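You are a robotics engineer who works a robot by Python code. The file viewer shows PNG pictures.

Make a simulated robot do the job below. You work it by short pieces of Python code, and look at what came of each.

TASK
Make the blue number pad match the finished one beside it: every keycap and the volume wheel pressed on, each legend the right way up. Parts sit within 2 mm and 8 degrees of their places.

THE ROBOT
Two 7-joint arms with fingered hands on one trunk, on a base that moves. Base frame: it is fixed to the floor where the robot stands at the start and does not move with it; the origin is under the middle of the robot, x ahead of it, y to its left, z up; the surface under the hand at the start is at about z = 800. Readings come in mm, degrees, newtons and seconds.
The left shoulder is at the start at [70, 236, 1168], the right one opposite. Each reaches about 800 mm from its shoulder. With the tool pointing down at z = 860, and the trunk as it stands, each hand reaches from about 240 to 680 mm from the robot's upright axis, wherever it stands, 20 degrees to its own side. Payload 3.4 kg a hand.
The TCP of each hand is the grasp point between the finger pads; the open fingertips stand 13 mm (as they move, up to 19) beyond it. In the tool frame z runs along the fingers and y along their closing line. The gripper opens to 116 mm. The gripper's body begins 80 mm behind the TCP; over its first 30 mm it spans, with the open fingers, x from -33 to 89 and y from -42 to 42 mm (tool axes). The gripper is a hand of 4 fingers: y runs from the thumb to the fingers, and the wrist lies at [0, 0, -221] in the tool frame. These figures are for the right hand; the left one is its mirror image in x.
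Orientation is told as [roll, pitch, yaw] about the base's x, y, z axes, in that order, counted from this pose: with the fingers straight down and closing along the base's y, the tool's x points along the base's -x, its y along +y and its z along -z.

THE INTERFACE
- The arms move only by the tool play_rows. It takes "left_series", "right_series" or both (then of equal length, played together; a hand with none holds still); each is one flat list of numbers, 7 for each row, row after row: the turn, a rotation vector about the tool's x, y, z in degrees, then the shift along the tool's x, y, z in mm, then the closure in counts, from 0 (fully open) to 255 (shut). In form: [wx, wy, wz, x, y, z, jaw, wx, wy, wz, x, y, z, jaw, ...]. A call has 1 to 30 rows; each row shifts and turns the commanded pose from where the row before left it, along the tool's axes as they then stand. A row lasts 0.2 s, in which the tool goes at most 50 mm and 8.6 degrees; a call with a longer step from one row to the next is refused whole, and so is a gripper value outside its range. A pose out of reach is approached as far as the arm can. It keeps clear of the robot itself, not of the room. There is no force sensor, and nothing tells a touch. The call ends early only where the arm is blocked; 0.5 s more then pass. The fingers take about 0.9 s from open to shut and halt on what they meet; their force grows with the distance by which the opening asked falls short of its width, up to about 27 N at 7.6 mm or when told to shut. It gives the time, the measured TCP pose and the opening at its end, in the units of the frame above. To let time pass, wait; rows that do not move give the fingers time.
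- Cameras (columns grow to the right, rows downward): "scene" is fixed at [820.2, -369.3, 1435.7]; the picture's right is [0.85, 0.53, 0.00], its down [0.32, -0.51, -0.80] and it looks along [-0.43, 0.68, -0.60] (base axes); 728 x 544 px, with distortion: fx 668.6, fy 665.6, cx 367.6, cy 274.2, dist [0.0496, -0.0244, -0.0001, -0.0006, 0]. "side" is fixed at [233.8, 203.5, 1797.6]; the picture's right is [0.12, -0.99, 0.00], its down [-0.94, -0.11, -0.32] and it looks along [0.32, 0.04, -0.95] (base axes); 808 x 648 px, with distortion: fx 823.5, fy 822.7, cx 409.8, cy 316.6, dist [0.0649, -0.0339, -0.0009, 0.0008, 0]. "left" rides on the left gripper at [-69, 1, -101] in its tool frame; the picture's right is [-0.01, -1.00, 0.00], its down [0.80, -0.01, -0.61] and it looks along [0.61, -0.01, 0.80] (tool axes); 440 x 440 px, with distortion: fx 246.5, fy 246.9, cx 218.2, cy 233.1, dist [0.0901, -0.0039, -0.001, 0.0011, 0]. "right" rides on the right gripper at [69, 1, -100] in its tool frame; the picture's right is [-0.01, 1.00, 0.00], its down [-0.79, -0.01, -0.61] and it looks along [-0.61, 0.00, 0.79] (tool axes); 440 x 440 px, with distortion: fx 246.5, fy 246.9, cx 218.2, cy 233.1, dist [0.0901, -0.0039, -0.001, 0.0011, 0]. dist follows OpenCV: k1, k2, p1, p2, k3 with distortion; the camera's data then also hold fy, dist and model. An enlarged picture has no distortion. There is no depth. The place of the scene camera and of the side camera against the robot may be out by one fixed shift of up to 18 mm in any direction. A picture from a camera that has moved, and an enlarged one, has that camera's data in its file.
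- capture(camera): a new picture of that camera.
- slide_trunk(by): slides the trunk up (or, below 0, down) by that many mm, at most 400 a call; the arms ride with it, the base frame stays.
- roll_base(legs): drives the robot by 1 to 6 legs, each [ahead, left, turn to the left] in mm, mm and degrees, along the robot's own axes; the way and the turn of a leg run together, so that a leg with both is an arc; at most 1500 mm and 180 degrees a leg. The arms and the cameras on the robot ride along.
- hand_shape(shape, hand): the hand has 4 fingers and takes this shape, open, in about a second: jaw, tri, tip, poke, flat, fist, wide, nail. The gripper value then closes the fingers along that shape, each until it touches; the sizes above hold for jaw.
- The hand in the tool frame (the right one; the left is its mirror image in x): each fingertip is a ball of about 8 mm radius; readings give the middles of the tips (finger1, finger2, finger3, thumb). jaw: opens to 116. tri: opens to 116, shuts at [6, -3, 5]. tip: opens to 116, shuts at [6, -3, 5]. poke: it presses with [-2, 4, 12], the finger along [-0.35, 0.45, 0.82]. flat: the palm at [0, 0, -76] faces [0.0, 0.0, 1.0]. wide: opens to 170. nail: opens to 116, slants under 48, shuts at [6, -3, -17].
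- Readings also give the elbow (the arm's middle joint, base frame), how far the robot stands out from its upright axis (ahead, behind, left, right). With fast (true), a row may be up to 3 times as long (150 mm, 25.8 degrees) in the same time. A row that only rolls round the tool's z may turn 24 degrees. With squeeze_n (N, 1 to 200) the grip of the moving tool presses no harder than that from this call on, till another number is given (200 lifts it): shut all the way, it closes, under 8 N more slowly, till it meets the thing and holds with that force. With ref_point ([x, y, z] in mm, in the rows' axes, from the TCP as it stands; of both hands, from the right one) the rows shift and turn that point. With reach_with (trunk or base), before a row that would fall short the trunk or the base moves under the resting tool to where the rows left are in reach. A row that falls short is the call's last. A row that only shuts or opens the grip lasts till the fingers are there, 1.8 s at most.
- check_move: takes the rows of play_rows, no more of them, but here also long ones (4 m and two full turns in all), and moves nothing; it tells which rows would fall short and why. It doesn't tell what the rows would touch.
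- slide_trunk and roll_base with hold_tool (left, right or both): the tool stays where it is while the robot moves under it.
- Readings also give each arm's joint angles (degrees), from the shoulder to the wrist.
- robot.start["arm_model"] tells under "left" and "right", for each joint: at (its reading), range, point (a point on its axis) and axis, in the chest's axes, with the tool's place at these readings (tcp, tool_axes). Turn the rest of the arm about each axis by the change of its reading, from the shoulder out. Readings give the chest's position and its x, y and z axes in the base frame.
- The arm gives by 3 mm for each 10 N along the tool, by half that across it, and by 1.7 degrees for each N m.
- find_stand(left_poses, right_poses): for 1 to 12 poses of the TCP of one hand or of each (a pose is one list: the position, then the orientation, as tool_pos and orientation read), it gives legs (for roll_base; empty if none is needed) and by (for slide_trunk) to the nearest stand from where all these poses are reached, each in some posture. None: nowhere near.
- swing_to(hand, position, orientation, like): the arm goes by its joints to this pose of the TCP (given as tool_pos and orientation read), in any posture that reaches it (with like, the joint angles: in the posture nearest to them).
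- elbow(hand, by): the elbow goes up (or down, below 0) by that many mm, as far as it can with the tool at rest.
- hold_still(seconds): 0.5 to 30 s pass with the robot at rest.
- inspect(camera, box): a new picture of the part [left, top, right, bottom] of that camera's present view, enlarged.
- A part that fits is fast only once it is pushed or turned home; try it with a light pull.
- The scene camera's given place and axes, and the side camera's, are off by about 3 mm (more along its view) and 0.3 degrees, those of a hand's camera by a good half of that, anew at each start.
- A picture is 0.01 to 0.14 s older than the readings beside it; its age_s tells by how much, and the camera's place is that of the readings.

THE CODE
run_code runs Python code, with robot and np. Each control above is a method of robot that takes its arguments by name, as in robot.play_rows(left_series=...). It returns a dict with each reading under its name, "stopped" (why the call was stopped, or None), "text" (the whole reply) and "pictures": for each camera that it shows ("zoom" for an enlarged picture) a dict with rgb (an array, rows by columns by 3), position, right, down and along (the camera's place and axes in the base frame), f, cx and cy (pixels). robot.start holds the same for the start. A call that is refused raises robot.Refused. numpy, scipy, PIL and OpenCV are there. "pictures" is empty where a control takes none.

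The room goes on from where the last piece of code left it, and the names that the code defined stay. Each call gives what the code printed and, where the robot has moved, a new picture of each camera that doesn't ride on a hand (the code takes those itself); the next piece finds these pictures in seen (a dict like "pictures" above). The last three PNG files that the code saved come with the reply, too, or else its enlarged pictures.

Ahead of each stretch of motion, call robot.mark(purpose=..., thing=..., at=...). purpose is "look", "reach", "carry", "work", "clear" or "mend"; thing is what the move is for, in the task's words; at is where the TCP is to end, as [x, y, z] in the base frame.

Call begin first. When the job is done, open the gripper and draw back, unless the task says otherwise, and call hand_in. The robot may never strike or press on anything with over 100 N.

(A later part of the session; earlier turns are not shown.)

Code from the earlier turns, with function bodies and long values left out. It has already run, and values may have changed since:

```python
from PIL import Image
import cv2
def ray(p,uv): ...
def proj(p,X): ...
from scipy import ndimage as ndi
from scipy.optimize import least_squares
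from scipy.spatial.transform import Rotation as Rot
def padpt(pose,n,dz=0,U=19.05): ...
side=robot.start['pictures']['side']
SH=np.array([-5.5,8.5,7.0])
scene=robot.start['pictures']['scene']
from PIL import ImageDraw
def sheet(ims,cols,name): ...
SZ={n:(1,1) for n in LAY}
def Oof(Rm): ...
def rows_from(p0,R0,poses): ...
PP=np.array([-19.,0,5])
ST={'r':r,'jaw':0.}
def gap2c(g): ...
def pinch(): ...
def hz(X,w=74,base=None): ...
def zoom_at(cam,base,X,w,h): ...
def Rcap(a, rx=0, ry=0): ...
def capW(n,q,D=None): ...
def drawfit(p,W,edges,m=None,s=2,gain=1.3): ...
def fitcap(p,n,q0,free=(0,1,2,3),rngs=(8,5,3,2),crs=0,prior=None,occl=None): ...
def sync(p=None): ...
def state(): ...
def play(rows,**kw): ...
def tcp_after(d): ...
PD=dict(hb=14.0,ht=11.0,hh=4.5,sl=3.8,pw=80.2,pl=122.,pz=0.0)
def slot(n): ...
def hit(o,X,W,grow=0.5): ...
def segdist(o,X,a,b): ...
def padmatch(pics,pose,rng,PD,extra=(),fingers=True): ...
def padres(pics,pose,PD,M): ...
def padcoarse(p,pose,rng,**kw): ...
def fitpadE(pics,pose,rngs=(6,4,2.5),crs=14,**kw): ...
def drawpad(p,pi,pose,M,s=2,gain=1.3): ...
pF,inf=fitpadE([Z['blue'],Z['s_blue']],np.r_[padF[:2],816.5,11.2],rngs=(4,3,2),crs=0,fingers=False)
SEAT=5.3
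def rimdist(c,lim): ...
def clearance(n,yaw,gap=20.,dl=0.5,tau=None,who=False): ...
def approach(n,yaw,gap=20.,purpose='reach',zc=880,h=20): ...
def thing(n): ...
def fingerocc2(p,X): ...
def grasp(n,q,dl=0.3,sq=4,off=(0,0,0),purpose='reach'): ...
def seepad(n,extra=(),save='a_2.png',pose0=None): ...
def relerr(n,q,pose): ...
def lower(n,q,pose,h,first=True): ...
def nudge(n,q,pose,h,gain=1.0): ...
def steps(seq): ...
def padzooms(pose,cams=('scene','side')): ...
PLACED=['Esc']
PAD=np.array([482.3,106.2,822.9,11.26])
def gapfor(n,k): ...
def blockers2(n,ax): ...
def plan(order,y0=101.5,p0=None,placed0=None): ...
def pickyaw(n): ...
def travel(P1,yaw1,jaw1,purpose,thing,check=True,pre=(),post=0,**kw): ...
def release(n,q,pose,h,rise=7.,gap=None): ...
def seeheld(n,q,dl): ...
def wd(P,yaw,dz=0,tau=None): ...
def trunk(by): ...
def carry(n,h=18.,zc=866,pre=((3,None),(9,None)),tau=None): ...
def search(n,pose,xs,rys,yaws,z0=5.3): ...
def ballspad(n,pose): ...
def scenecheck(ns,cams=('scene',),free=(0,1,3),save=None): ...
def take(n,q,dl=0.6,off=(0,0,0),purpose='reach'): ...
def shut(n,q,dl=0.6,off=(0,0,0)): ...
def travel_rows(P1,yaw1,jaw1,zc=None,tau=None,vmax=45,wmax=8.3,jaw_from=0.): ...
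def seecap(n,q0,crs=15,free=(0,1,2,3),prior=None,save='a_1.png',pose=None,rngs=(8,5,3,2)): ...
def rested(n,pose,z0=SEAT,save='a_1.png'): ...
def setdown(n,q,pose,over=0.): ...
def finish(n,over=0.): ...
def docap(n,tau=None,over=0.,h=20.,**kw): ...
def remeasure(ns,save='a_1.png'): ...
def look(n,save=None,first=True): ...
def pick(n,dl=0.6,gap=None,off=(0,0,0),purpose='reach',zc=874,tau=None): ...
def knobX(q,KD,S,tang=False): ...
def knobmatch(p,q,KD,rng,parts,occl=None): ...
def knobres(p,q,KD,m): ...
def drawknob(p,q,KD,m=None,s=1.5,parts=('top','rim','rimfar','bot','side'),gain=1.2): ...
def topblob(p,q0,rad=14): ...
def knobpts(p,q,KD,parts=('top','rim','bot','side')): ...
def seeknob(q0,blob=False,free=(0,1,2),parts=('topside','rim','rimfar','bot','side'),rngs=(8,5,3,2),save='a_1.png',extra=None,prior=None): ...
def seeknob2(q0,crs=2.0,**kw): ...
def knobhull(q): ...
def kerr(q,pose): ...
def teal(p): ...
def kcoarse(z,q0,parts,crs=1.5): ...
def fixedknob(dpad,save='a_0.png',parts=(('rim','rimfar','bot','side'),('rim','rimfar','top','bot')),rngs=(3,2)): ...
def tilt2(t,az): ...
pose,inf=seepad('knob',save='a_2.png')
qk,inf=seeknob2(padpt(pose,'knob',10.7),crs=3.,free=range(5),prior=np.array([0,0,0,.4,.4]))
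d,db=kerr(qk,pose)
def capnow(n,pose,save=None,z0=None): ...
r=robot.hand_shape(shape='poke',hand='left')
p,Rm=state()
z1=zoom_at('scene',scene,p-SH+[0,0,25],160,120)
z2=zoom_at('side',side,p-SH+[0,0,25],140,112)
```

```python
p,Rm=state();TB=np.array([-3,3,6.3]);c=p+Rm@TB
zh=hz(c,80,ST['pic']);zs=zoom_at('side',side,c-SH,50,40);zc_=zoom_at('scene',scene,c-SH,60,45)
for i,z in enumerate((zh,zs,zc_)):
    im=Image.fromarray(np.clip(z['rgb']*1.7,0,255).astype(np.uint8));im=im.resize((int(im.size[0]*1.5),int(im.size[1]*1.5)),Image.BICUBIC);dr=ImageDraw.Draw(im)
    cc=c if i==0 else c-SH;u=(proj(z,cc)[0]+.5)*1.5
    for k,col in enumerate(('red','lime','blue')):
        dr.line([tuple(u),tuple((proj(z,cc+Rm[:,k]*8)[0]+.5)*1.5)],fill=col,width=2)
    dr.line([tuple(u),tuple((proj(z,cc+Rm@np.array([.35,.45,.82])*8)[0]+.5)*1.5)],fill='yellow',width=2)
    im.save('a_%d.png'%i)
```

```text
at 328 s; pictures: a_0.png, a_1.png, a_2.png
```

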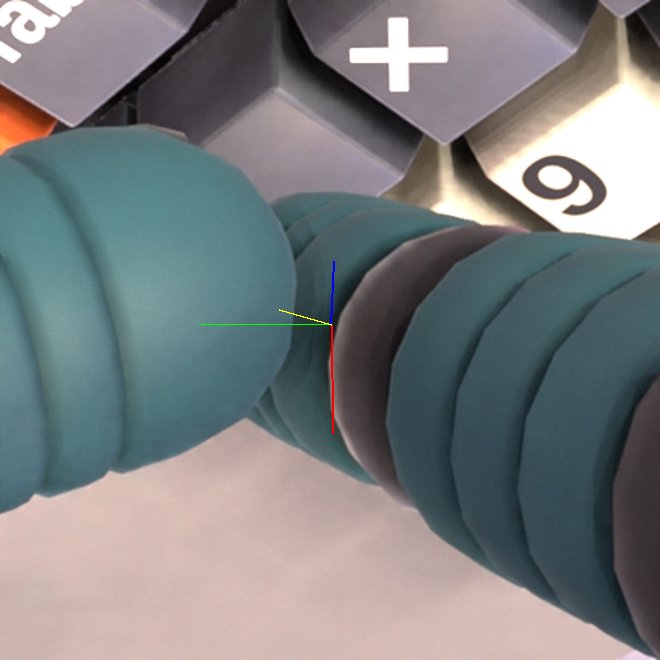

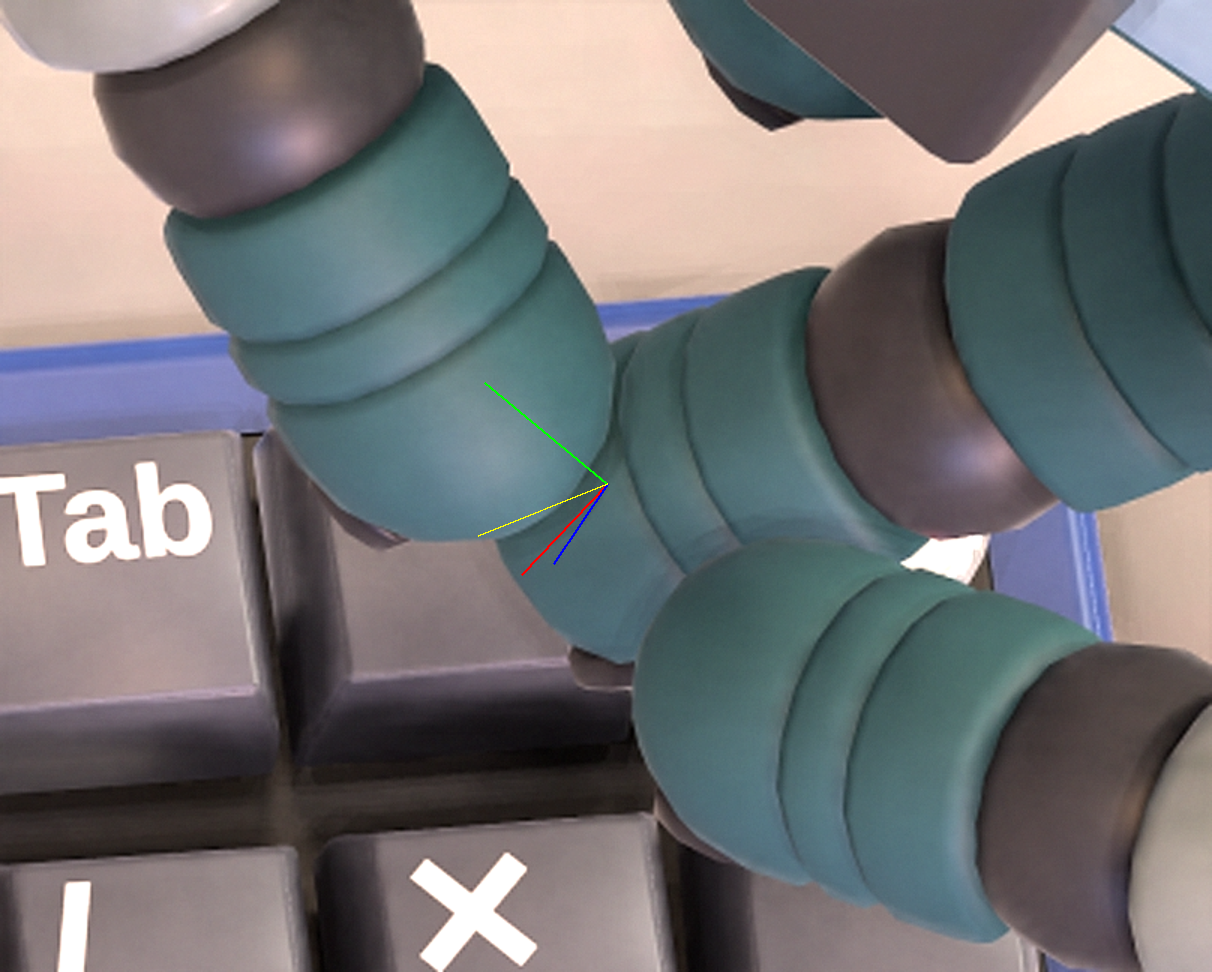

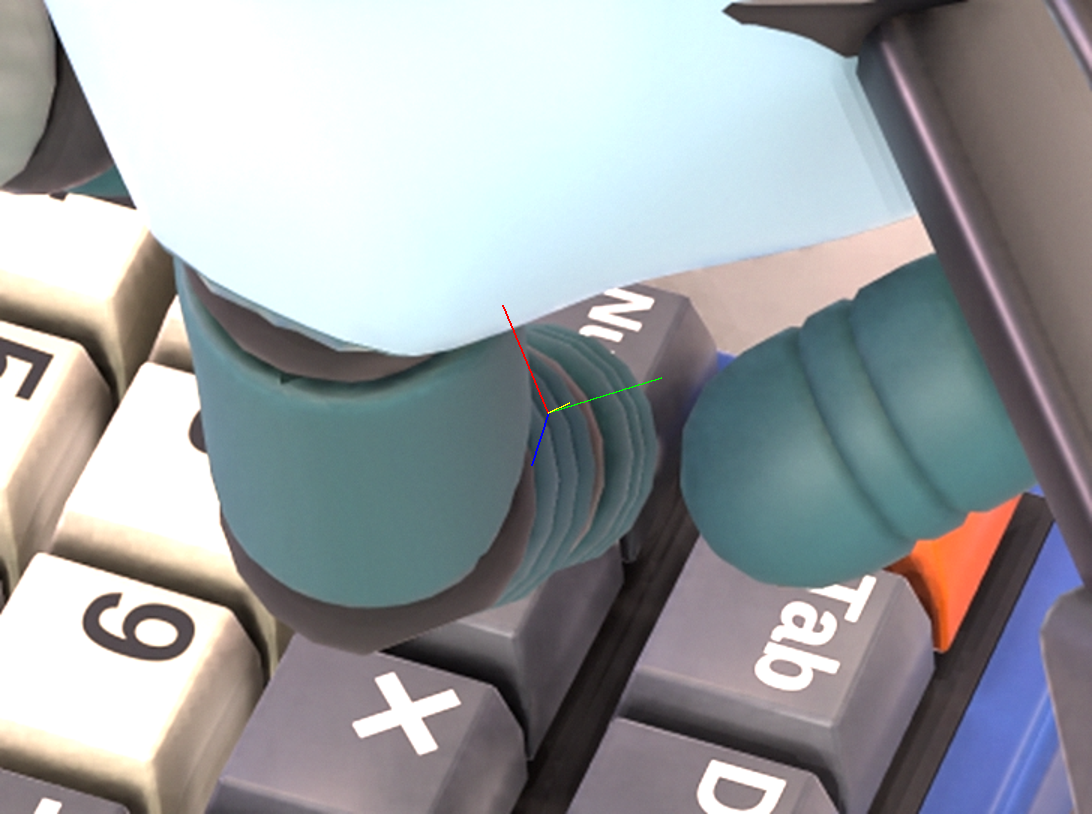

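```python
PP0=PP.copy();PP=np.array([-3.,3.,6.4]);ST['jaw']=0
AX=np.array([.15,.38,.91]);AX/=np.linalg.norm(AX)
p,Rm=state();aw=Rm@AX;ax=np.cross(aw,[0,0,-1.]);ang=np.arcsin(np.linalg.norm(ax));rv=ax/np.linalg.norm(ax)*ang
RP=Rot.from_rotvec(rv).as_matrix()@Rm;print(np.degrees(ang),Oof(RP),RP@AX)
P0=pinch();P1=padpt(pose,'knob',10.4+8+6);print(P0,P1)
ts=np.array([.1,.3,.52,.74,.92,1.]);poses=[]
for t in ts:
    Rn=Rot.from_rotvec(rv*t).as_matrix()@Rm;P=P0+(P1-P0)*np.array([t,t,t**1.6]);poses.append((P-Rn@PP,Rn,0))
rows=rows_from(p,Rm,poses);c=robot.check_move(left_series=rows);print(c['text'])
allp=[(padpt(PAD,n,SEAT+8-9)-RP@PP,RP,0) for n in ('Esc','0','Enter','Del')]
print(robot.check_move(left_series=rows_from(p,Rm,poses+allp))['text'])
```

```text
36.158289645442544 [-22.665  -8.649 -37.37 ] [ 0. -0. -1.]
[526.46  103.349 865.634] [538.253  89.871 848.062]
every row is in reach
left fingertips at the last pose, as now bent (base frame): [[560.0, 93.0, 870.0], [530.0, 116.0, 865.0], [516.0, 99.0, 872.0], [539.0, 87.0, 849.0]]
every row is in reach
left fingertips at the last pose, as now bent (base frame): [[556.0, 110.0, 849.0], [526.0, 133.0, 844.0], [512.0, 116.0, 851.0], [535.0, 104.0, 828.0]]
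at 328 s; pictures: scene, side
```

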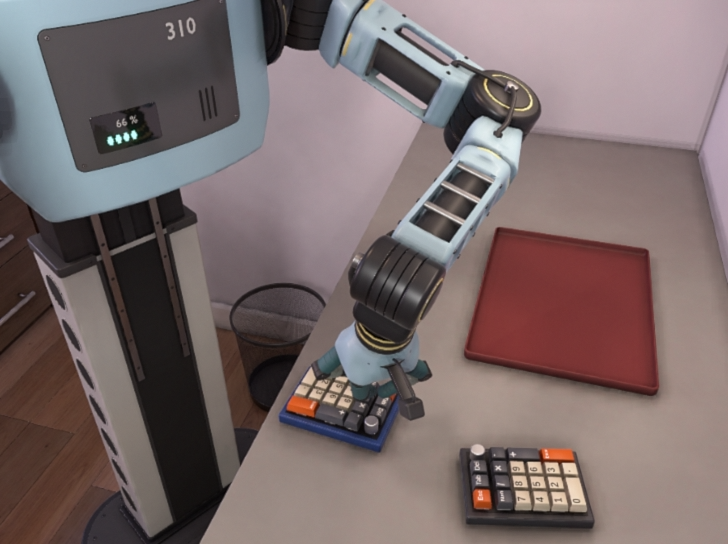

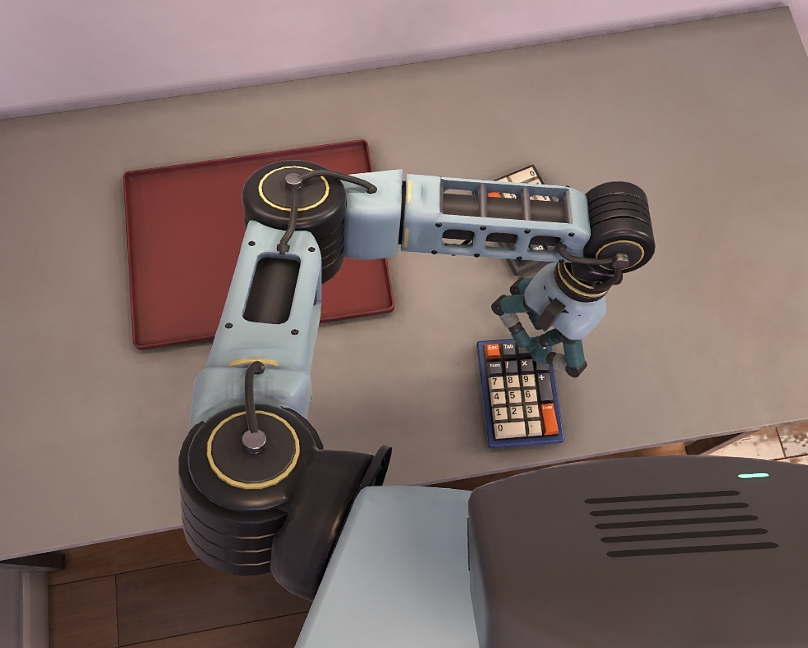

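```python
robot.mark(purpose='reach',thing=thing('knob'),at=[float(v) for v in poses[-1][0]])
play(rows,squeeze_n=200);print(ST['r']['left_fingertips'])
def fingerocc(p,X,T=None,tips=None):
    pT,Rm=state();o=p['position'];m=np.zeros(len(X),bool)
    for a,b,rad in (([-3,3,6.4],[-9,-5,-8],9.5),([-9,-5,-8],[-17,-22,-33],11.5),([-17,-22,-33],[-19,-26,-85],14),([-19,12,-18],[-19,28,-27],9.5),([-19,28,-27],[-19,57,-45],12.5),([-19,57,-45],[-19,24,-85],15),([19,12,-18],[19,57,-45],12),([19,-12,-18],[19,-57,-45],12)):
        m|=segdist(o,X,pT+Rm@np.array(a,float),pT+Rm@np.array(b,float))<rad
    m|=((X-o)@Rm)[:,0]/np.maximum(((X-o)@Rm)[:,2],1e-3)>1.7
    return m
def seepadP(save=None,crs=12):
    b=ST['pic'];pics=[robot.inspect(camera='left',box=bx)['pictures']['zoom'] for bx in ([130,50,300,220],[20,40,190,210],[240,70,410,240])]
    pose,inf=fitpadE(pics,PAD,crs=crs)
    print(' pad',pose.round(2),'rms %.2f'%inf['rms'],'n',inf['n'],'sd',inf['sd'].round(2))
    if save: sheet([drawpad(pics[i],i,pose,inf['M'],1.1) for i in range(3)],3,save)
    ST['pad']=pose;return pose,inf
pose,inf=seepadP('a_0.png')
print('ball rel knob',Rcap(pose[3]).T@(pinch()-padpt(pose,'knob')))
c=padpt(pF,'knob',17);zc_=zoom_at('scene',scene,c,72,54);zs=zoom_at('side',side,c,70,56)
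Image.fromarray(np.clip(zc_['rgb']*1.4,0,255).astype(np.uint8)).resize((1092,816),Image.BICUBIC).save('a_1.png');Image.fromarray(np.clip(zs['rgb']*1.4,0,255).astype(np.uint8)).save('a_2.png')
```

```text
t 329.3 pinch [540.07  88.66 847.4 ] read [539.1  87.5 849. ] ori [-22.56  -8.3  -37.67] gap 0.0 q [  52   48  -79  116 -108   64  -52] 
[[-19.5, 12.1, -20.7], [19.2, 12.1, -21.8], [19.1, -12.2, -21.3], [-0.7, 0.4, 6.1]]
 pad [ 155.8    47.32 -101.5    10.76] rms 0.92 n 2799 sd [1.68 0.27 4.52 0.17]
ball rel knob [333.8    -2.538 948.898]
at 329 s; pictures: scene, side, a_0.png, a_1.png, a_2.png
```

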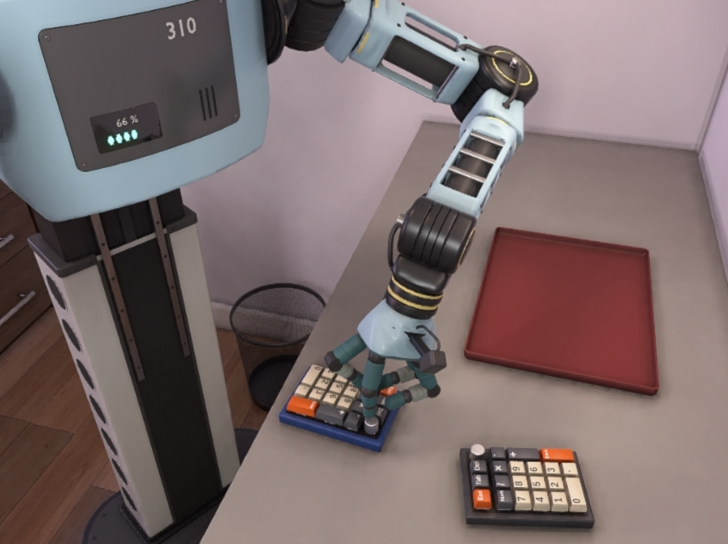

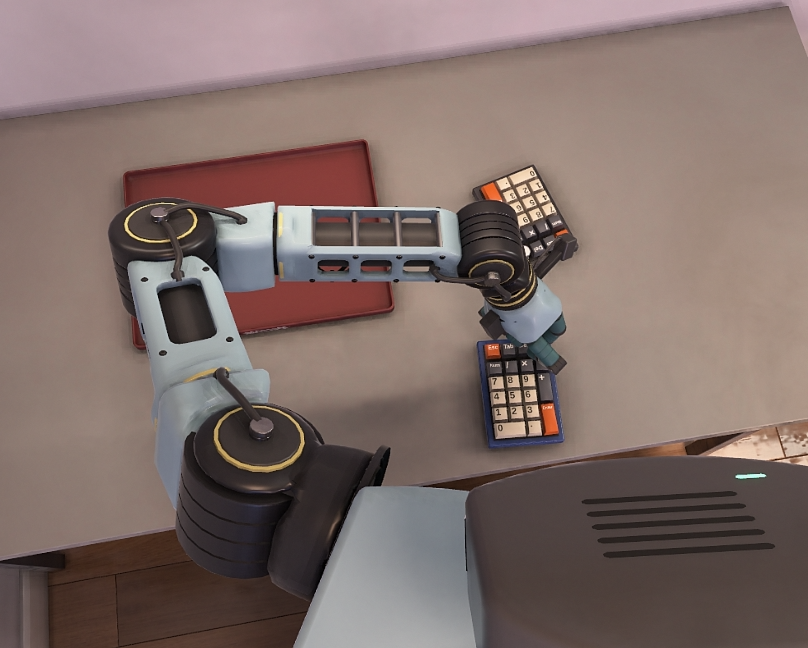

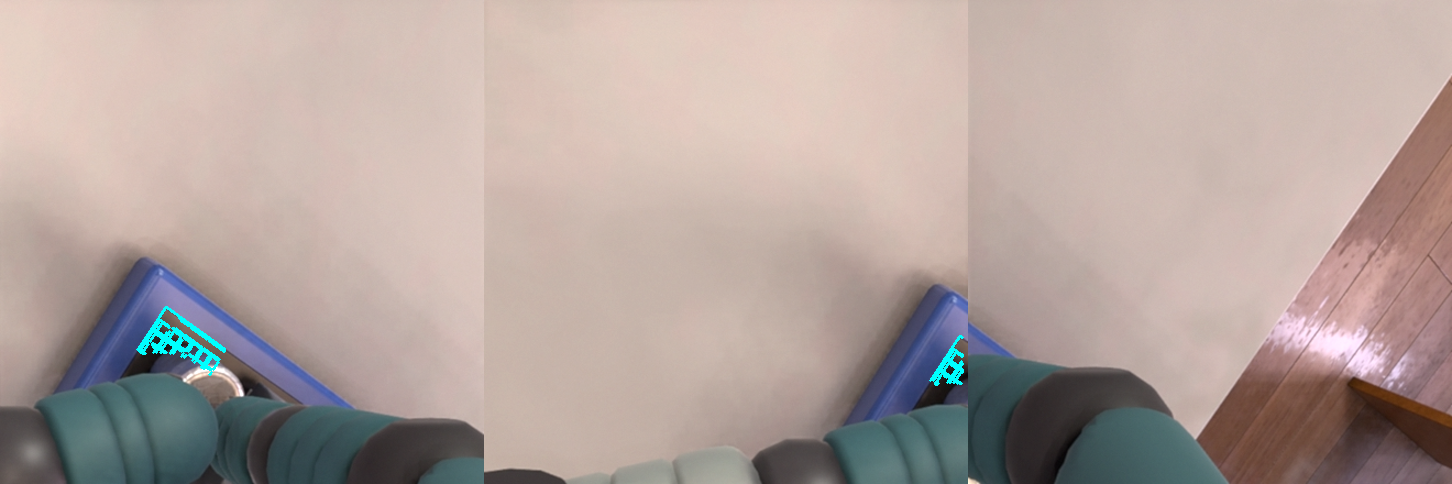

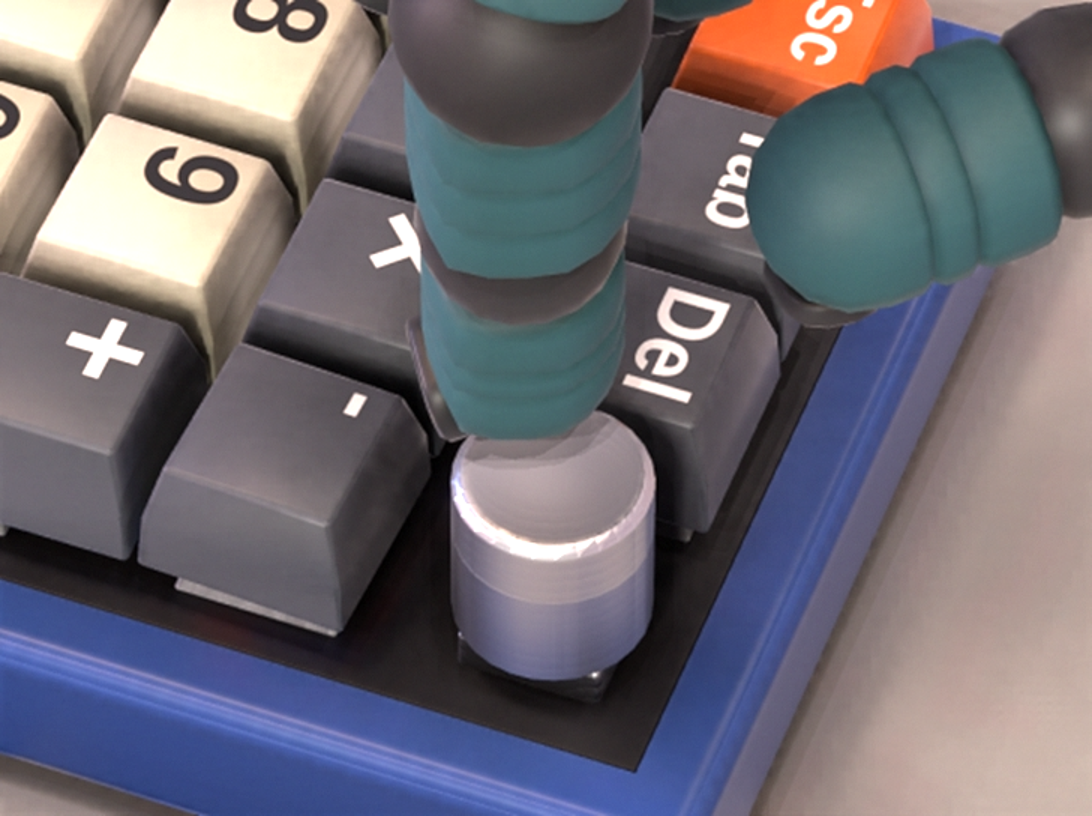

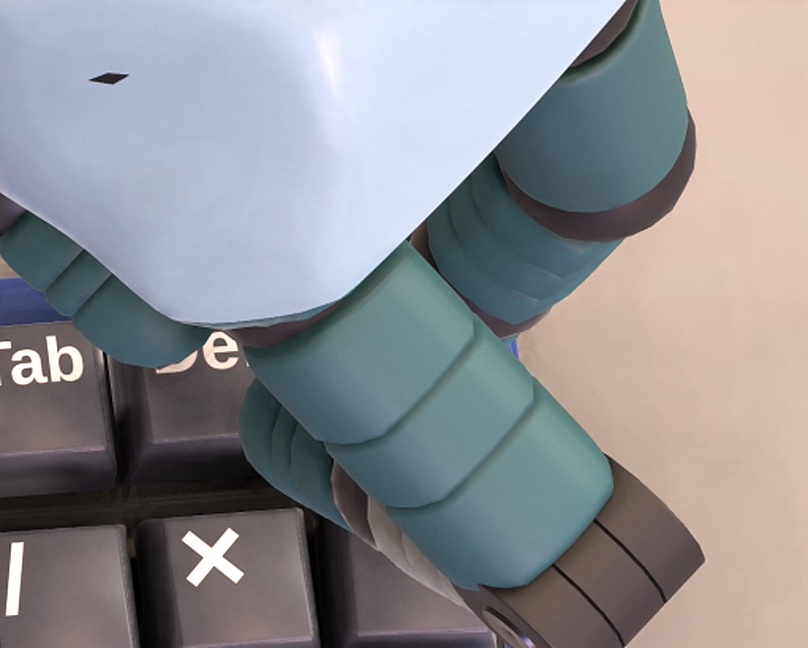

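```python
PP=np.array([-.8,.4,5.6])
def seepadP(save=None,crs=12,boxes=([130,70,300,240],[30,60,200,230],[240,70,410,240])):
    pics=[robot.inspect(camera='left',box=bx)['pictures']['zoom'] for bx in boxes]
    pose=np.array(PAD,float);pose[:3]+=padcoarse(pics[0],pose,crs);p0=pose.copy()
    for rng in (6,4,2.5):
        M=padmatch(pics,pose,rng,PD)
        s=least_squares(lambda x:np.r_[padres(pics,x,PD,M),(x-p0)*np.array([1,1,1,8.])],pose,loss='linear' if False else 'soft_l1',f_scale=.4,max_nfev=10);pose=s.x
        if np.abs(pose-p0).max()>4: pose=p0.copy()
    inf=dict(rms=float(s.fun.std()),sd=np.sqrt(np.diag(np.linalg.pinv(s.jac.T@s.jac))),n=len(s.fun),M=M)
    print(' pad',pose.round(2),'rms %.2f'%inf['rms'],'n',inf['n'],'sd',inf['sd'].round(2))
    if save: sheet([drawpad(pics[i],i,pose,inf['M'],1.1) for i in range(3)],3,save)
    ST['pad']=pose;return pose,inf
def ballfit2(z,c,a0,a1,R=8.):
    T=cv2.GaussianBlur(z['rgb'],(0,0),1.0).astype(float);T=((T[...,1]+T[...,2])/2-T[...,0])/(T.sum(-1)+30);c=np.array(c,float)
    for it in range(4):
        uv=proj(z,c)[0];rad=R*z['f']/np.linalg.norm(c-z['position']);pts=[]
        for a in np.radians(np.linspace(a0,a1,41)):
            s=np.linspace(.6,1.45,120)*rad;q=uv+s[:,None]*[np.cos(a),np.sin(a)]
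            pr=ndi.map_coordinates(T,[q[:,1],q[:,0]],order=1,mode='nearest');g=-ndi.gaussian_filter1d(pr,2,order=1);pts.append(q[g.argmax()])
        pts=np.array(pts);D=np.array([ray(z,x)[1] for x in pts]);dist=np.linalg.norm(c-z['position']);e1=np.array(z['right']);e2=np.array(z['down'])
        def g(q):
            v=c+q[0]*e1+q[1]*e2-z['position'];v*=dist/np.linalg.norm(v);return np.linalg.norm(np.cross(D,v),axis=1)-R
        s=least_squares(g,[0,0],loss='soft_l1',f_scale=.15);v=c+s.x[0]*e1+s.x[1]*e2-z['position'];c=z['position']+v*dist/np.linalg.norm(v)
    return c,pts,s.fun
pose,inf=seepadP('a_0.png')
rel=Rcap(pose[3]).T@(pinch()-padpt(pose,'knob'));print('ball rel knob',rel, 'readings',Rcap(PAD[3]).T@(pinch()-padpt(PAD,'knob')))
p,Rm=state();c=padpt(pF,'knob')+Rcap(pF[3])@rel;F1=np.array([-19.2,12.1,-21.2])
zc_=zoom_at('scene',scene,c+Rm@(F1-PP)*.4,80,60)
im=Image.fromarray(np.clip(zc_['rgb']*1.4,0,255).astype(np.uint8)).resize((1456,1088),Image.BICUBIC);dr=ImageDraw.Draw(im)
for off,a0,a1 in ((PP,15,115),(F1,115,250)):
    cc,pts,res=ballfit2(zc_,c+Rm@(off-PP),a0,a1);print(Rcap(pF[3]).T@(cc-Rm@(off-PP)-padpt(pF,'knob')),res.std())
    for x in (pts+.5)*2: dr.ellipse([x[0]-1,x[1]-1,x[0]+1,x[1]+1],fill='yellow')
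    u=(proj(zc_,cc)[0]+.5)*2;R_=8*zc_['f']/np.linalg.norm(cc-zc_['position'])*2;dr.ellipse([u[0]-R_,u[1]-R_,u[0]+R_,u[1]+R_],outline='cyan')
im.save('a_1.png')
```

```text
pad [483.48 106.29 822.23  11.27] rms 0.56 n 183 sd [0.11 0.09 0.26 0.09]
ball rel knob [-2.549  0.687 26.569] readings [-1.374  0.551 25.899]
[-2.533 -0.505 25.572] 0.10991321920934638
[-2.565 -0.344 25.677] 0.48147333909277906
at 329 s; pictures: a_0.png, a_1.png
```

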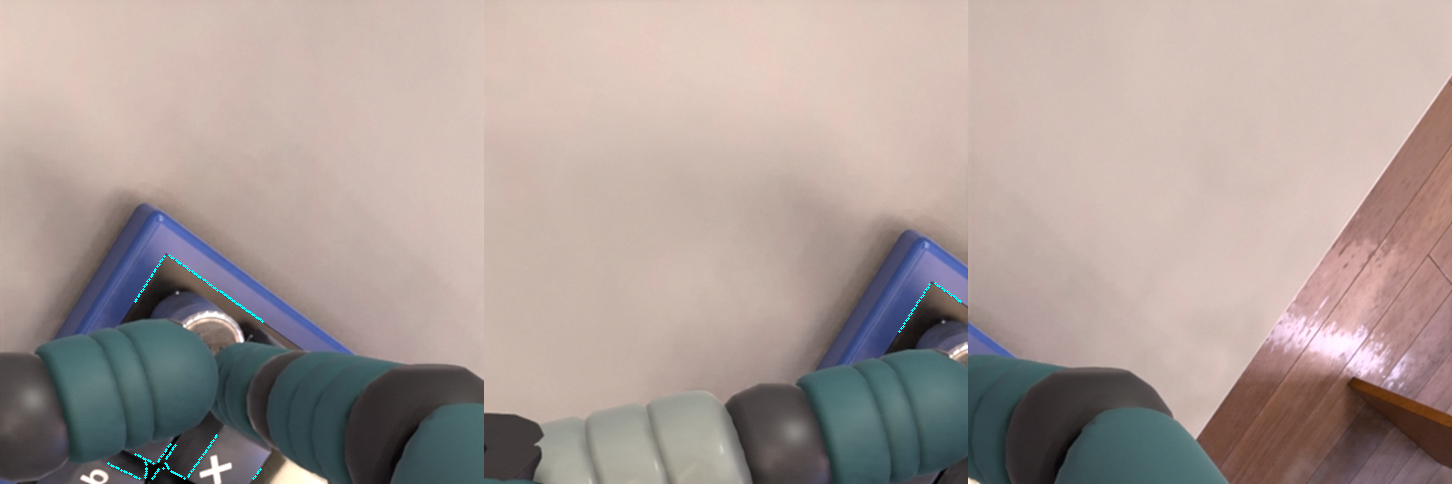

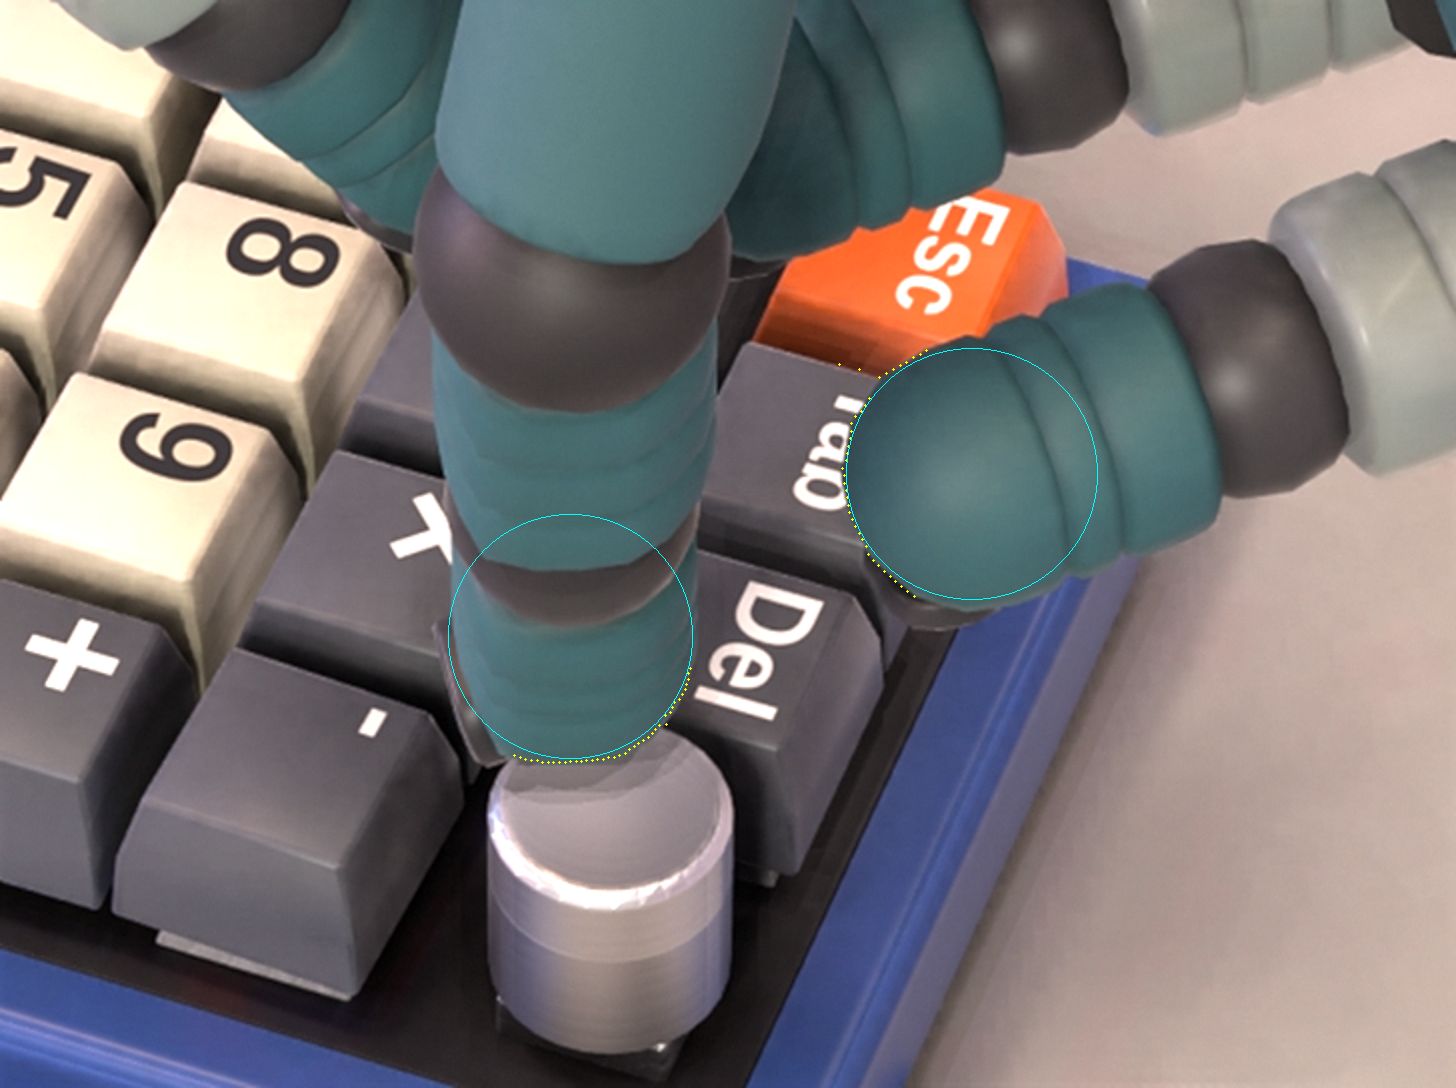

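```python
Rp=Rcap(PAD[3]);zt=state()[1][:,2];LAT=np.r_[zt[:2],0]*2.05
e=Rp@np.array([3.0,-.3,0]);P_before=pinch().copy();rel_before=rel.copy()
seq=[(e*.8+[0,0,-3.],0,0),(e*.2+[0,0,-3.8],0,0),(LAT*.4+[0,0,-4.5],0,0),(LAT*.6+[0,0,-3.5],0,0)]
tot=sum(np.array(s_[0],float) for s_ in seq)
robot.mark(purpose='work',thing=thing('knob'),at=tcp_after(tot))
play(steps(seq));print(ST['r']['left_fingertips'],ST['r']['stopped'])
pose,inf=seepadP('a_0.png')
rel=Rcap(pose[3]).T@(pinch()-padpt(pose,'knob'));print('ball rel knob',rel,'moved',rel-rel_before,'commanded',Rp.T@tot,'by readings',Rp.T@(pinch()-P_before))
c=padpt(pF,'knob',12);zc_=zoom_at('scene',scene,c,72,54)
Image.fromarray(np.clip(zc_['rgb']*1.4,0,255).astype(np.uint8)).resize((1092,816),Image.BICUBIC).save('a_1.png')
```

```text
t 330.4 pinch [538.44  86.84 842.41] read [538.7  86.8 842.5] ori [-22.95  -8.7  -37.6 ] gap 0.0 q [  52   48  -79  114 -108   62  -53] 
[[-19.5, 12.1, -20.7], [19.2, 12.1, -21.8], [19.1, -12.2, -21.3], [-0.6, 1.4, 5.4]] None
 pad [480.79 105.04 818.88  11.33] rms 0.98 n 128 sd [0.17 0.21 0.32 0.2 ]
ball rel knob [ 1.51  -0.602 23.525] moved [ 4.059 -1.289 -3.044] commanded [  2.586  -1.023 -14.8  ] by readings [ 1.214 -1.925 -6.393]
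at 330 s; pictures: scene, side, a_0.png, a_1.png
```

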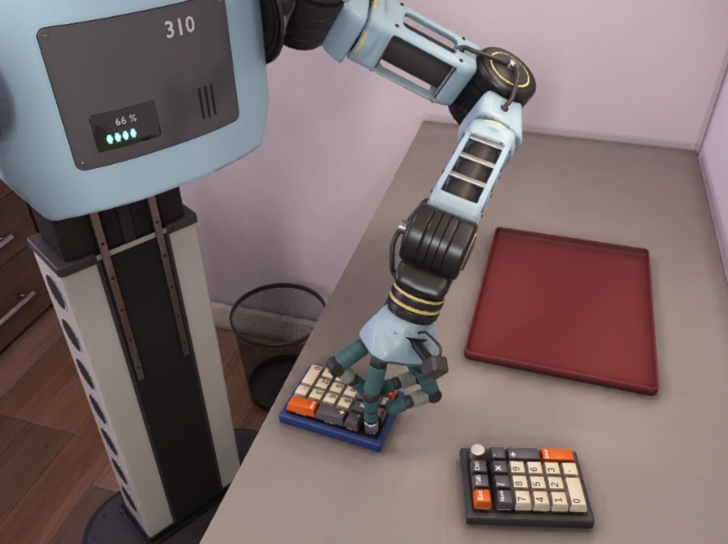

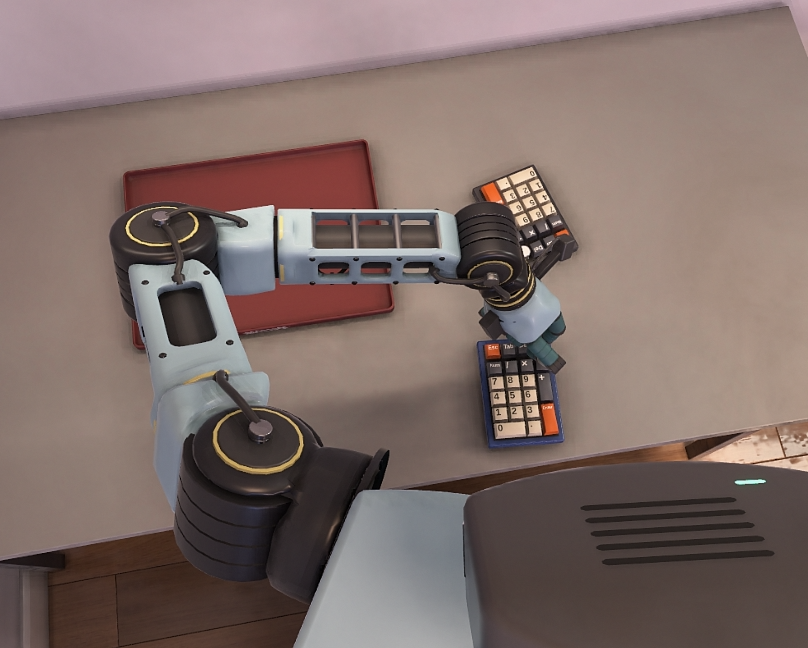

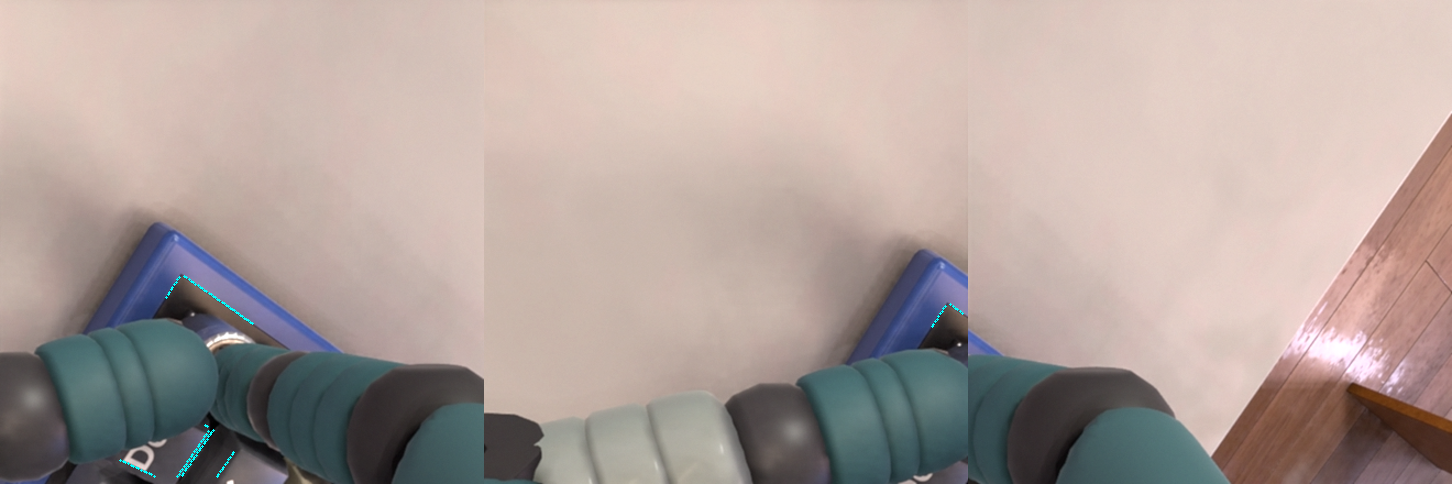

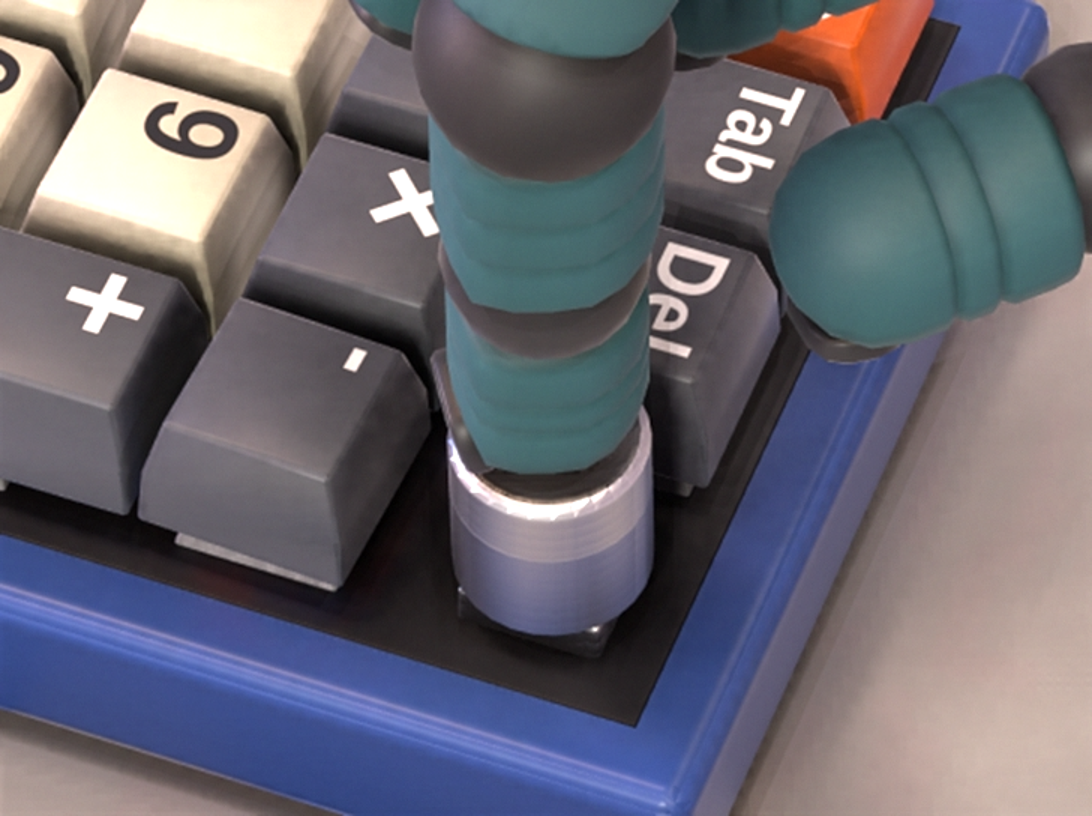

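```python
def sceneball(relpad,n,save='a_1.png',arcs=((15,115),(115,235))):
    p,Rm=state();c=padpt(pF,n)+Rcap(pF[3])@np.array(relpad,float);out=[]
    zc_=zoom_at('scene',scene,c+Rm@(F1-PP)*.3-[0,0,4],80,60)
    im=Image.fromarray(np.clip(zc_['rgb']*1.4,0,255).astype(np.uint8)).resize((1092,816),Image.BICUBIC);dr=ImageDraw.Draw(im)
    for off,(a0,a1) in zip((PP,F1),arcs):
        cc,pts,res=ballfit2(zc_,c+Rm@(off-PP),a0,a1);X=cc-Rm@(off-PP);dv=X-zc_['position'];X=X+dv*(c[2]-X[2])/dv[2]
        o=Rcap(pF[3]).T@(X-padpt(pF,n))-[.4,.15,0];out.append(o);print(' scene ball',o.round(2),'res %.2f'%res.std())
        for x in (pts+.5)*1.5: dr.ellipse([x[0]-1,x[1]-1,x[0]+1,x[1]+1],fill='yellow')
        u=(proj(zc_,cc)[0]+.5)*1.5;R_=8*zc_['f']/np.linalg.norm(cc-zc_['position'])*1.5;dr.ellipse([u[0]-R_,u[1]-R_,u[0]+R_,u[1]+R_],outline='cyan')
    if save: im.save(save)
    return out
sceneball([0,-.5,17.5],'knob')
z=hz(padpt(PAD,'knob',10),110,ST['pic']);Image.fromarray(np.clip(z['rgb']*1.3,0,255).astype(np.uint8)).resize((880,880),Image.BICUBIC).save('a_0.png')
print(Rcap(PAD[3]).T@(np.array(ST['pic']['position'])-pinch()))
```

```text
scene ball [-0.79 -1.03 17.5 ] res 0.12
 scene ball [-1.05 -0.76 17.5 ] res 0.10
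[ 65.275 -11.506 108.294]
at 330 s; pictures: a_1.png, a_0.png
```

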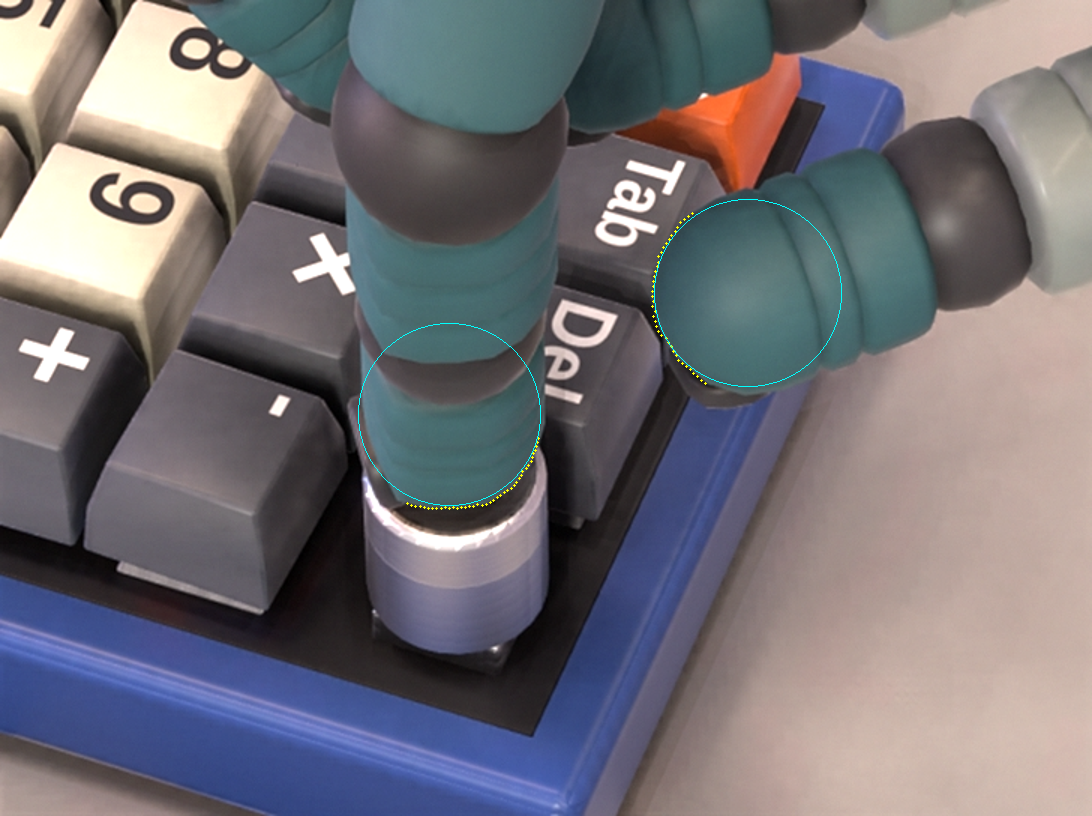

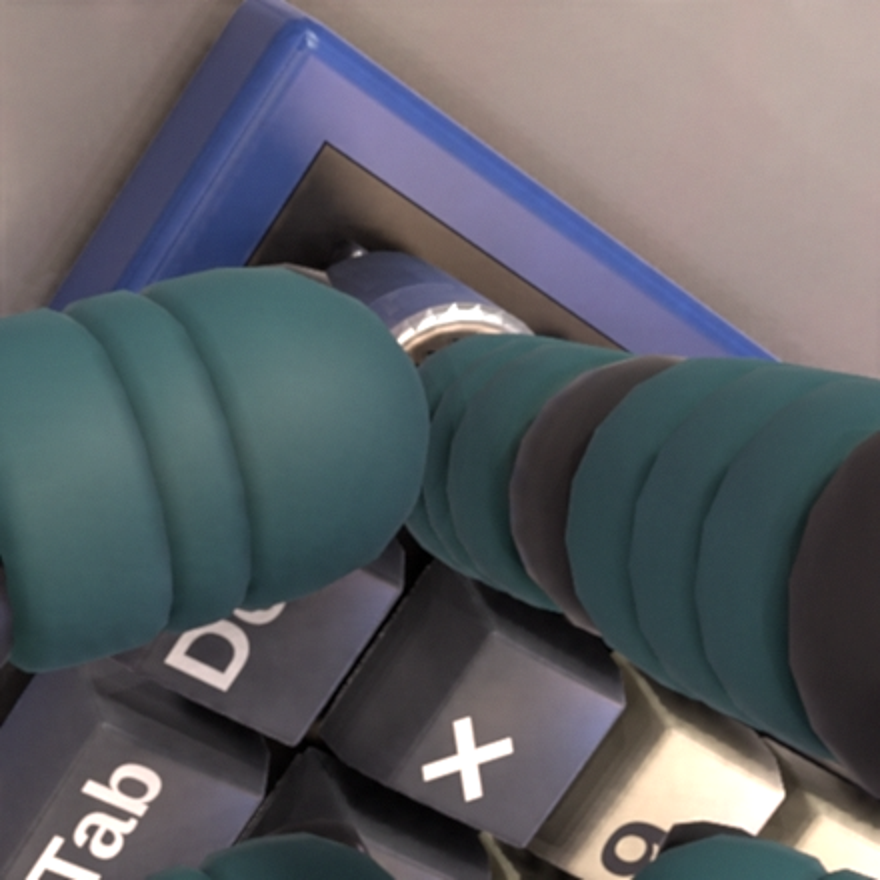

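```python
BOX=([140,110,300,270],[110,200,230,320],[200,200,320,320],[40,60,200,220],[250,70,410,230])
def seepadP(relguess=None,n=None,save='a_0.png',crs=10,boxes=BOX):
    pics=[robot.inspect(camera='left',box=bx)['pictures']['zoom'] for bx in boxes]
    pose=np.array(PAD,float)
    if relguess is not None: pose[:3]+=pinch()-Rcap(PAD[3])@np.array(relguess,float)-padpt(PAD,n)
    if crs: pose[:3]+=padcoarse(pics[0],pose,crs)
    p0=pose.copy()
    for rng in (6,4,2.5):
        M=padmatch(pics,pose,rng,PD)
        s=least_squares(lambda x:np.r_[padres(pics,x,PD,M),(x-p0)*np.array([1,1,1,4.])],pose,loss='soft_l1',f_scale=.4,max_nfev=10);pose=s.x
    inf=dict(rms=float(s.fun.std()),sd=np.sqrt(np.diag(np.linalg.pinv(s.jac.T@s.jac))),n=len(s.fun),M=M)
    print(' pad',pose.round(2),'rms %.2f'%inf['rms'],'n',inf['n'],'sd',inf['sd'].round(2))
    if save: sheet([drawpad(pics[i],i,pose,inf['M'],1.1) for i in range(len(pics))],3,save)
    ST['pad']=pose
    if n: 
        rel=Rcap(pose[3]).T@(pinch()-padpt(pose,n));print(' ball rel',n,rel.round(2));return pose,rel,inf
    return pose,inf
pose,rel,inf=seepadP([-.8,-.9,17.7],'knob')
```

```text
pad [482.79 105.39 823.39  11.41] rms 0.74 n 941 sd [0.06 0.03 0.07 0.04]
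 ball rel knob [-0.56 -0.62 19.02]
at 330 s; pictures: a_0.png
```

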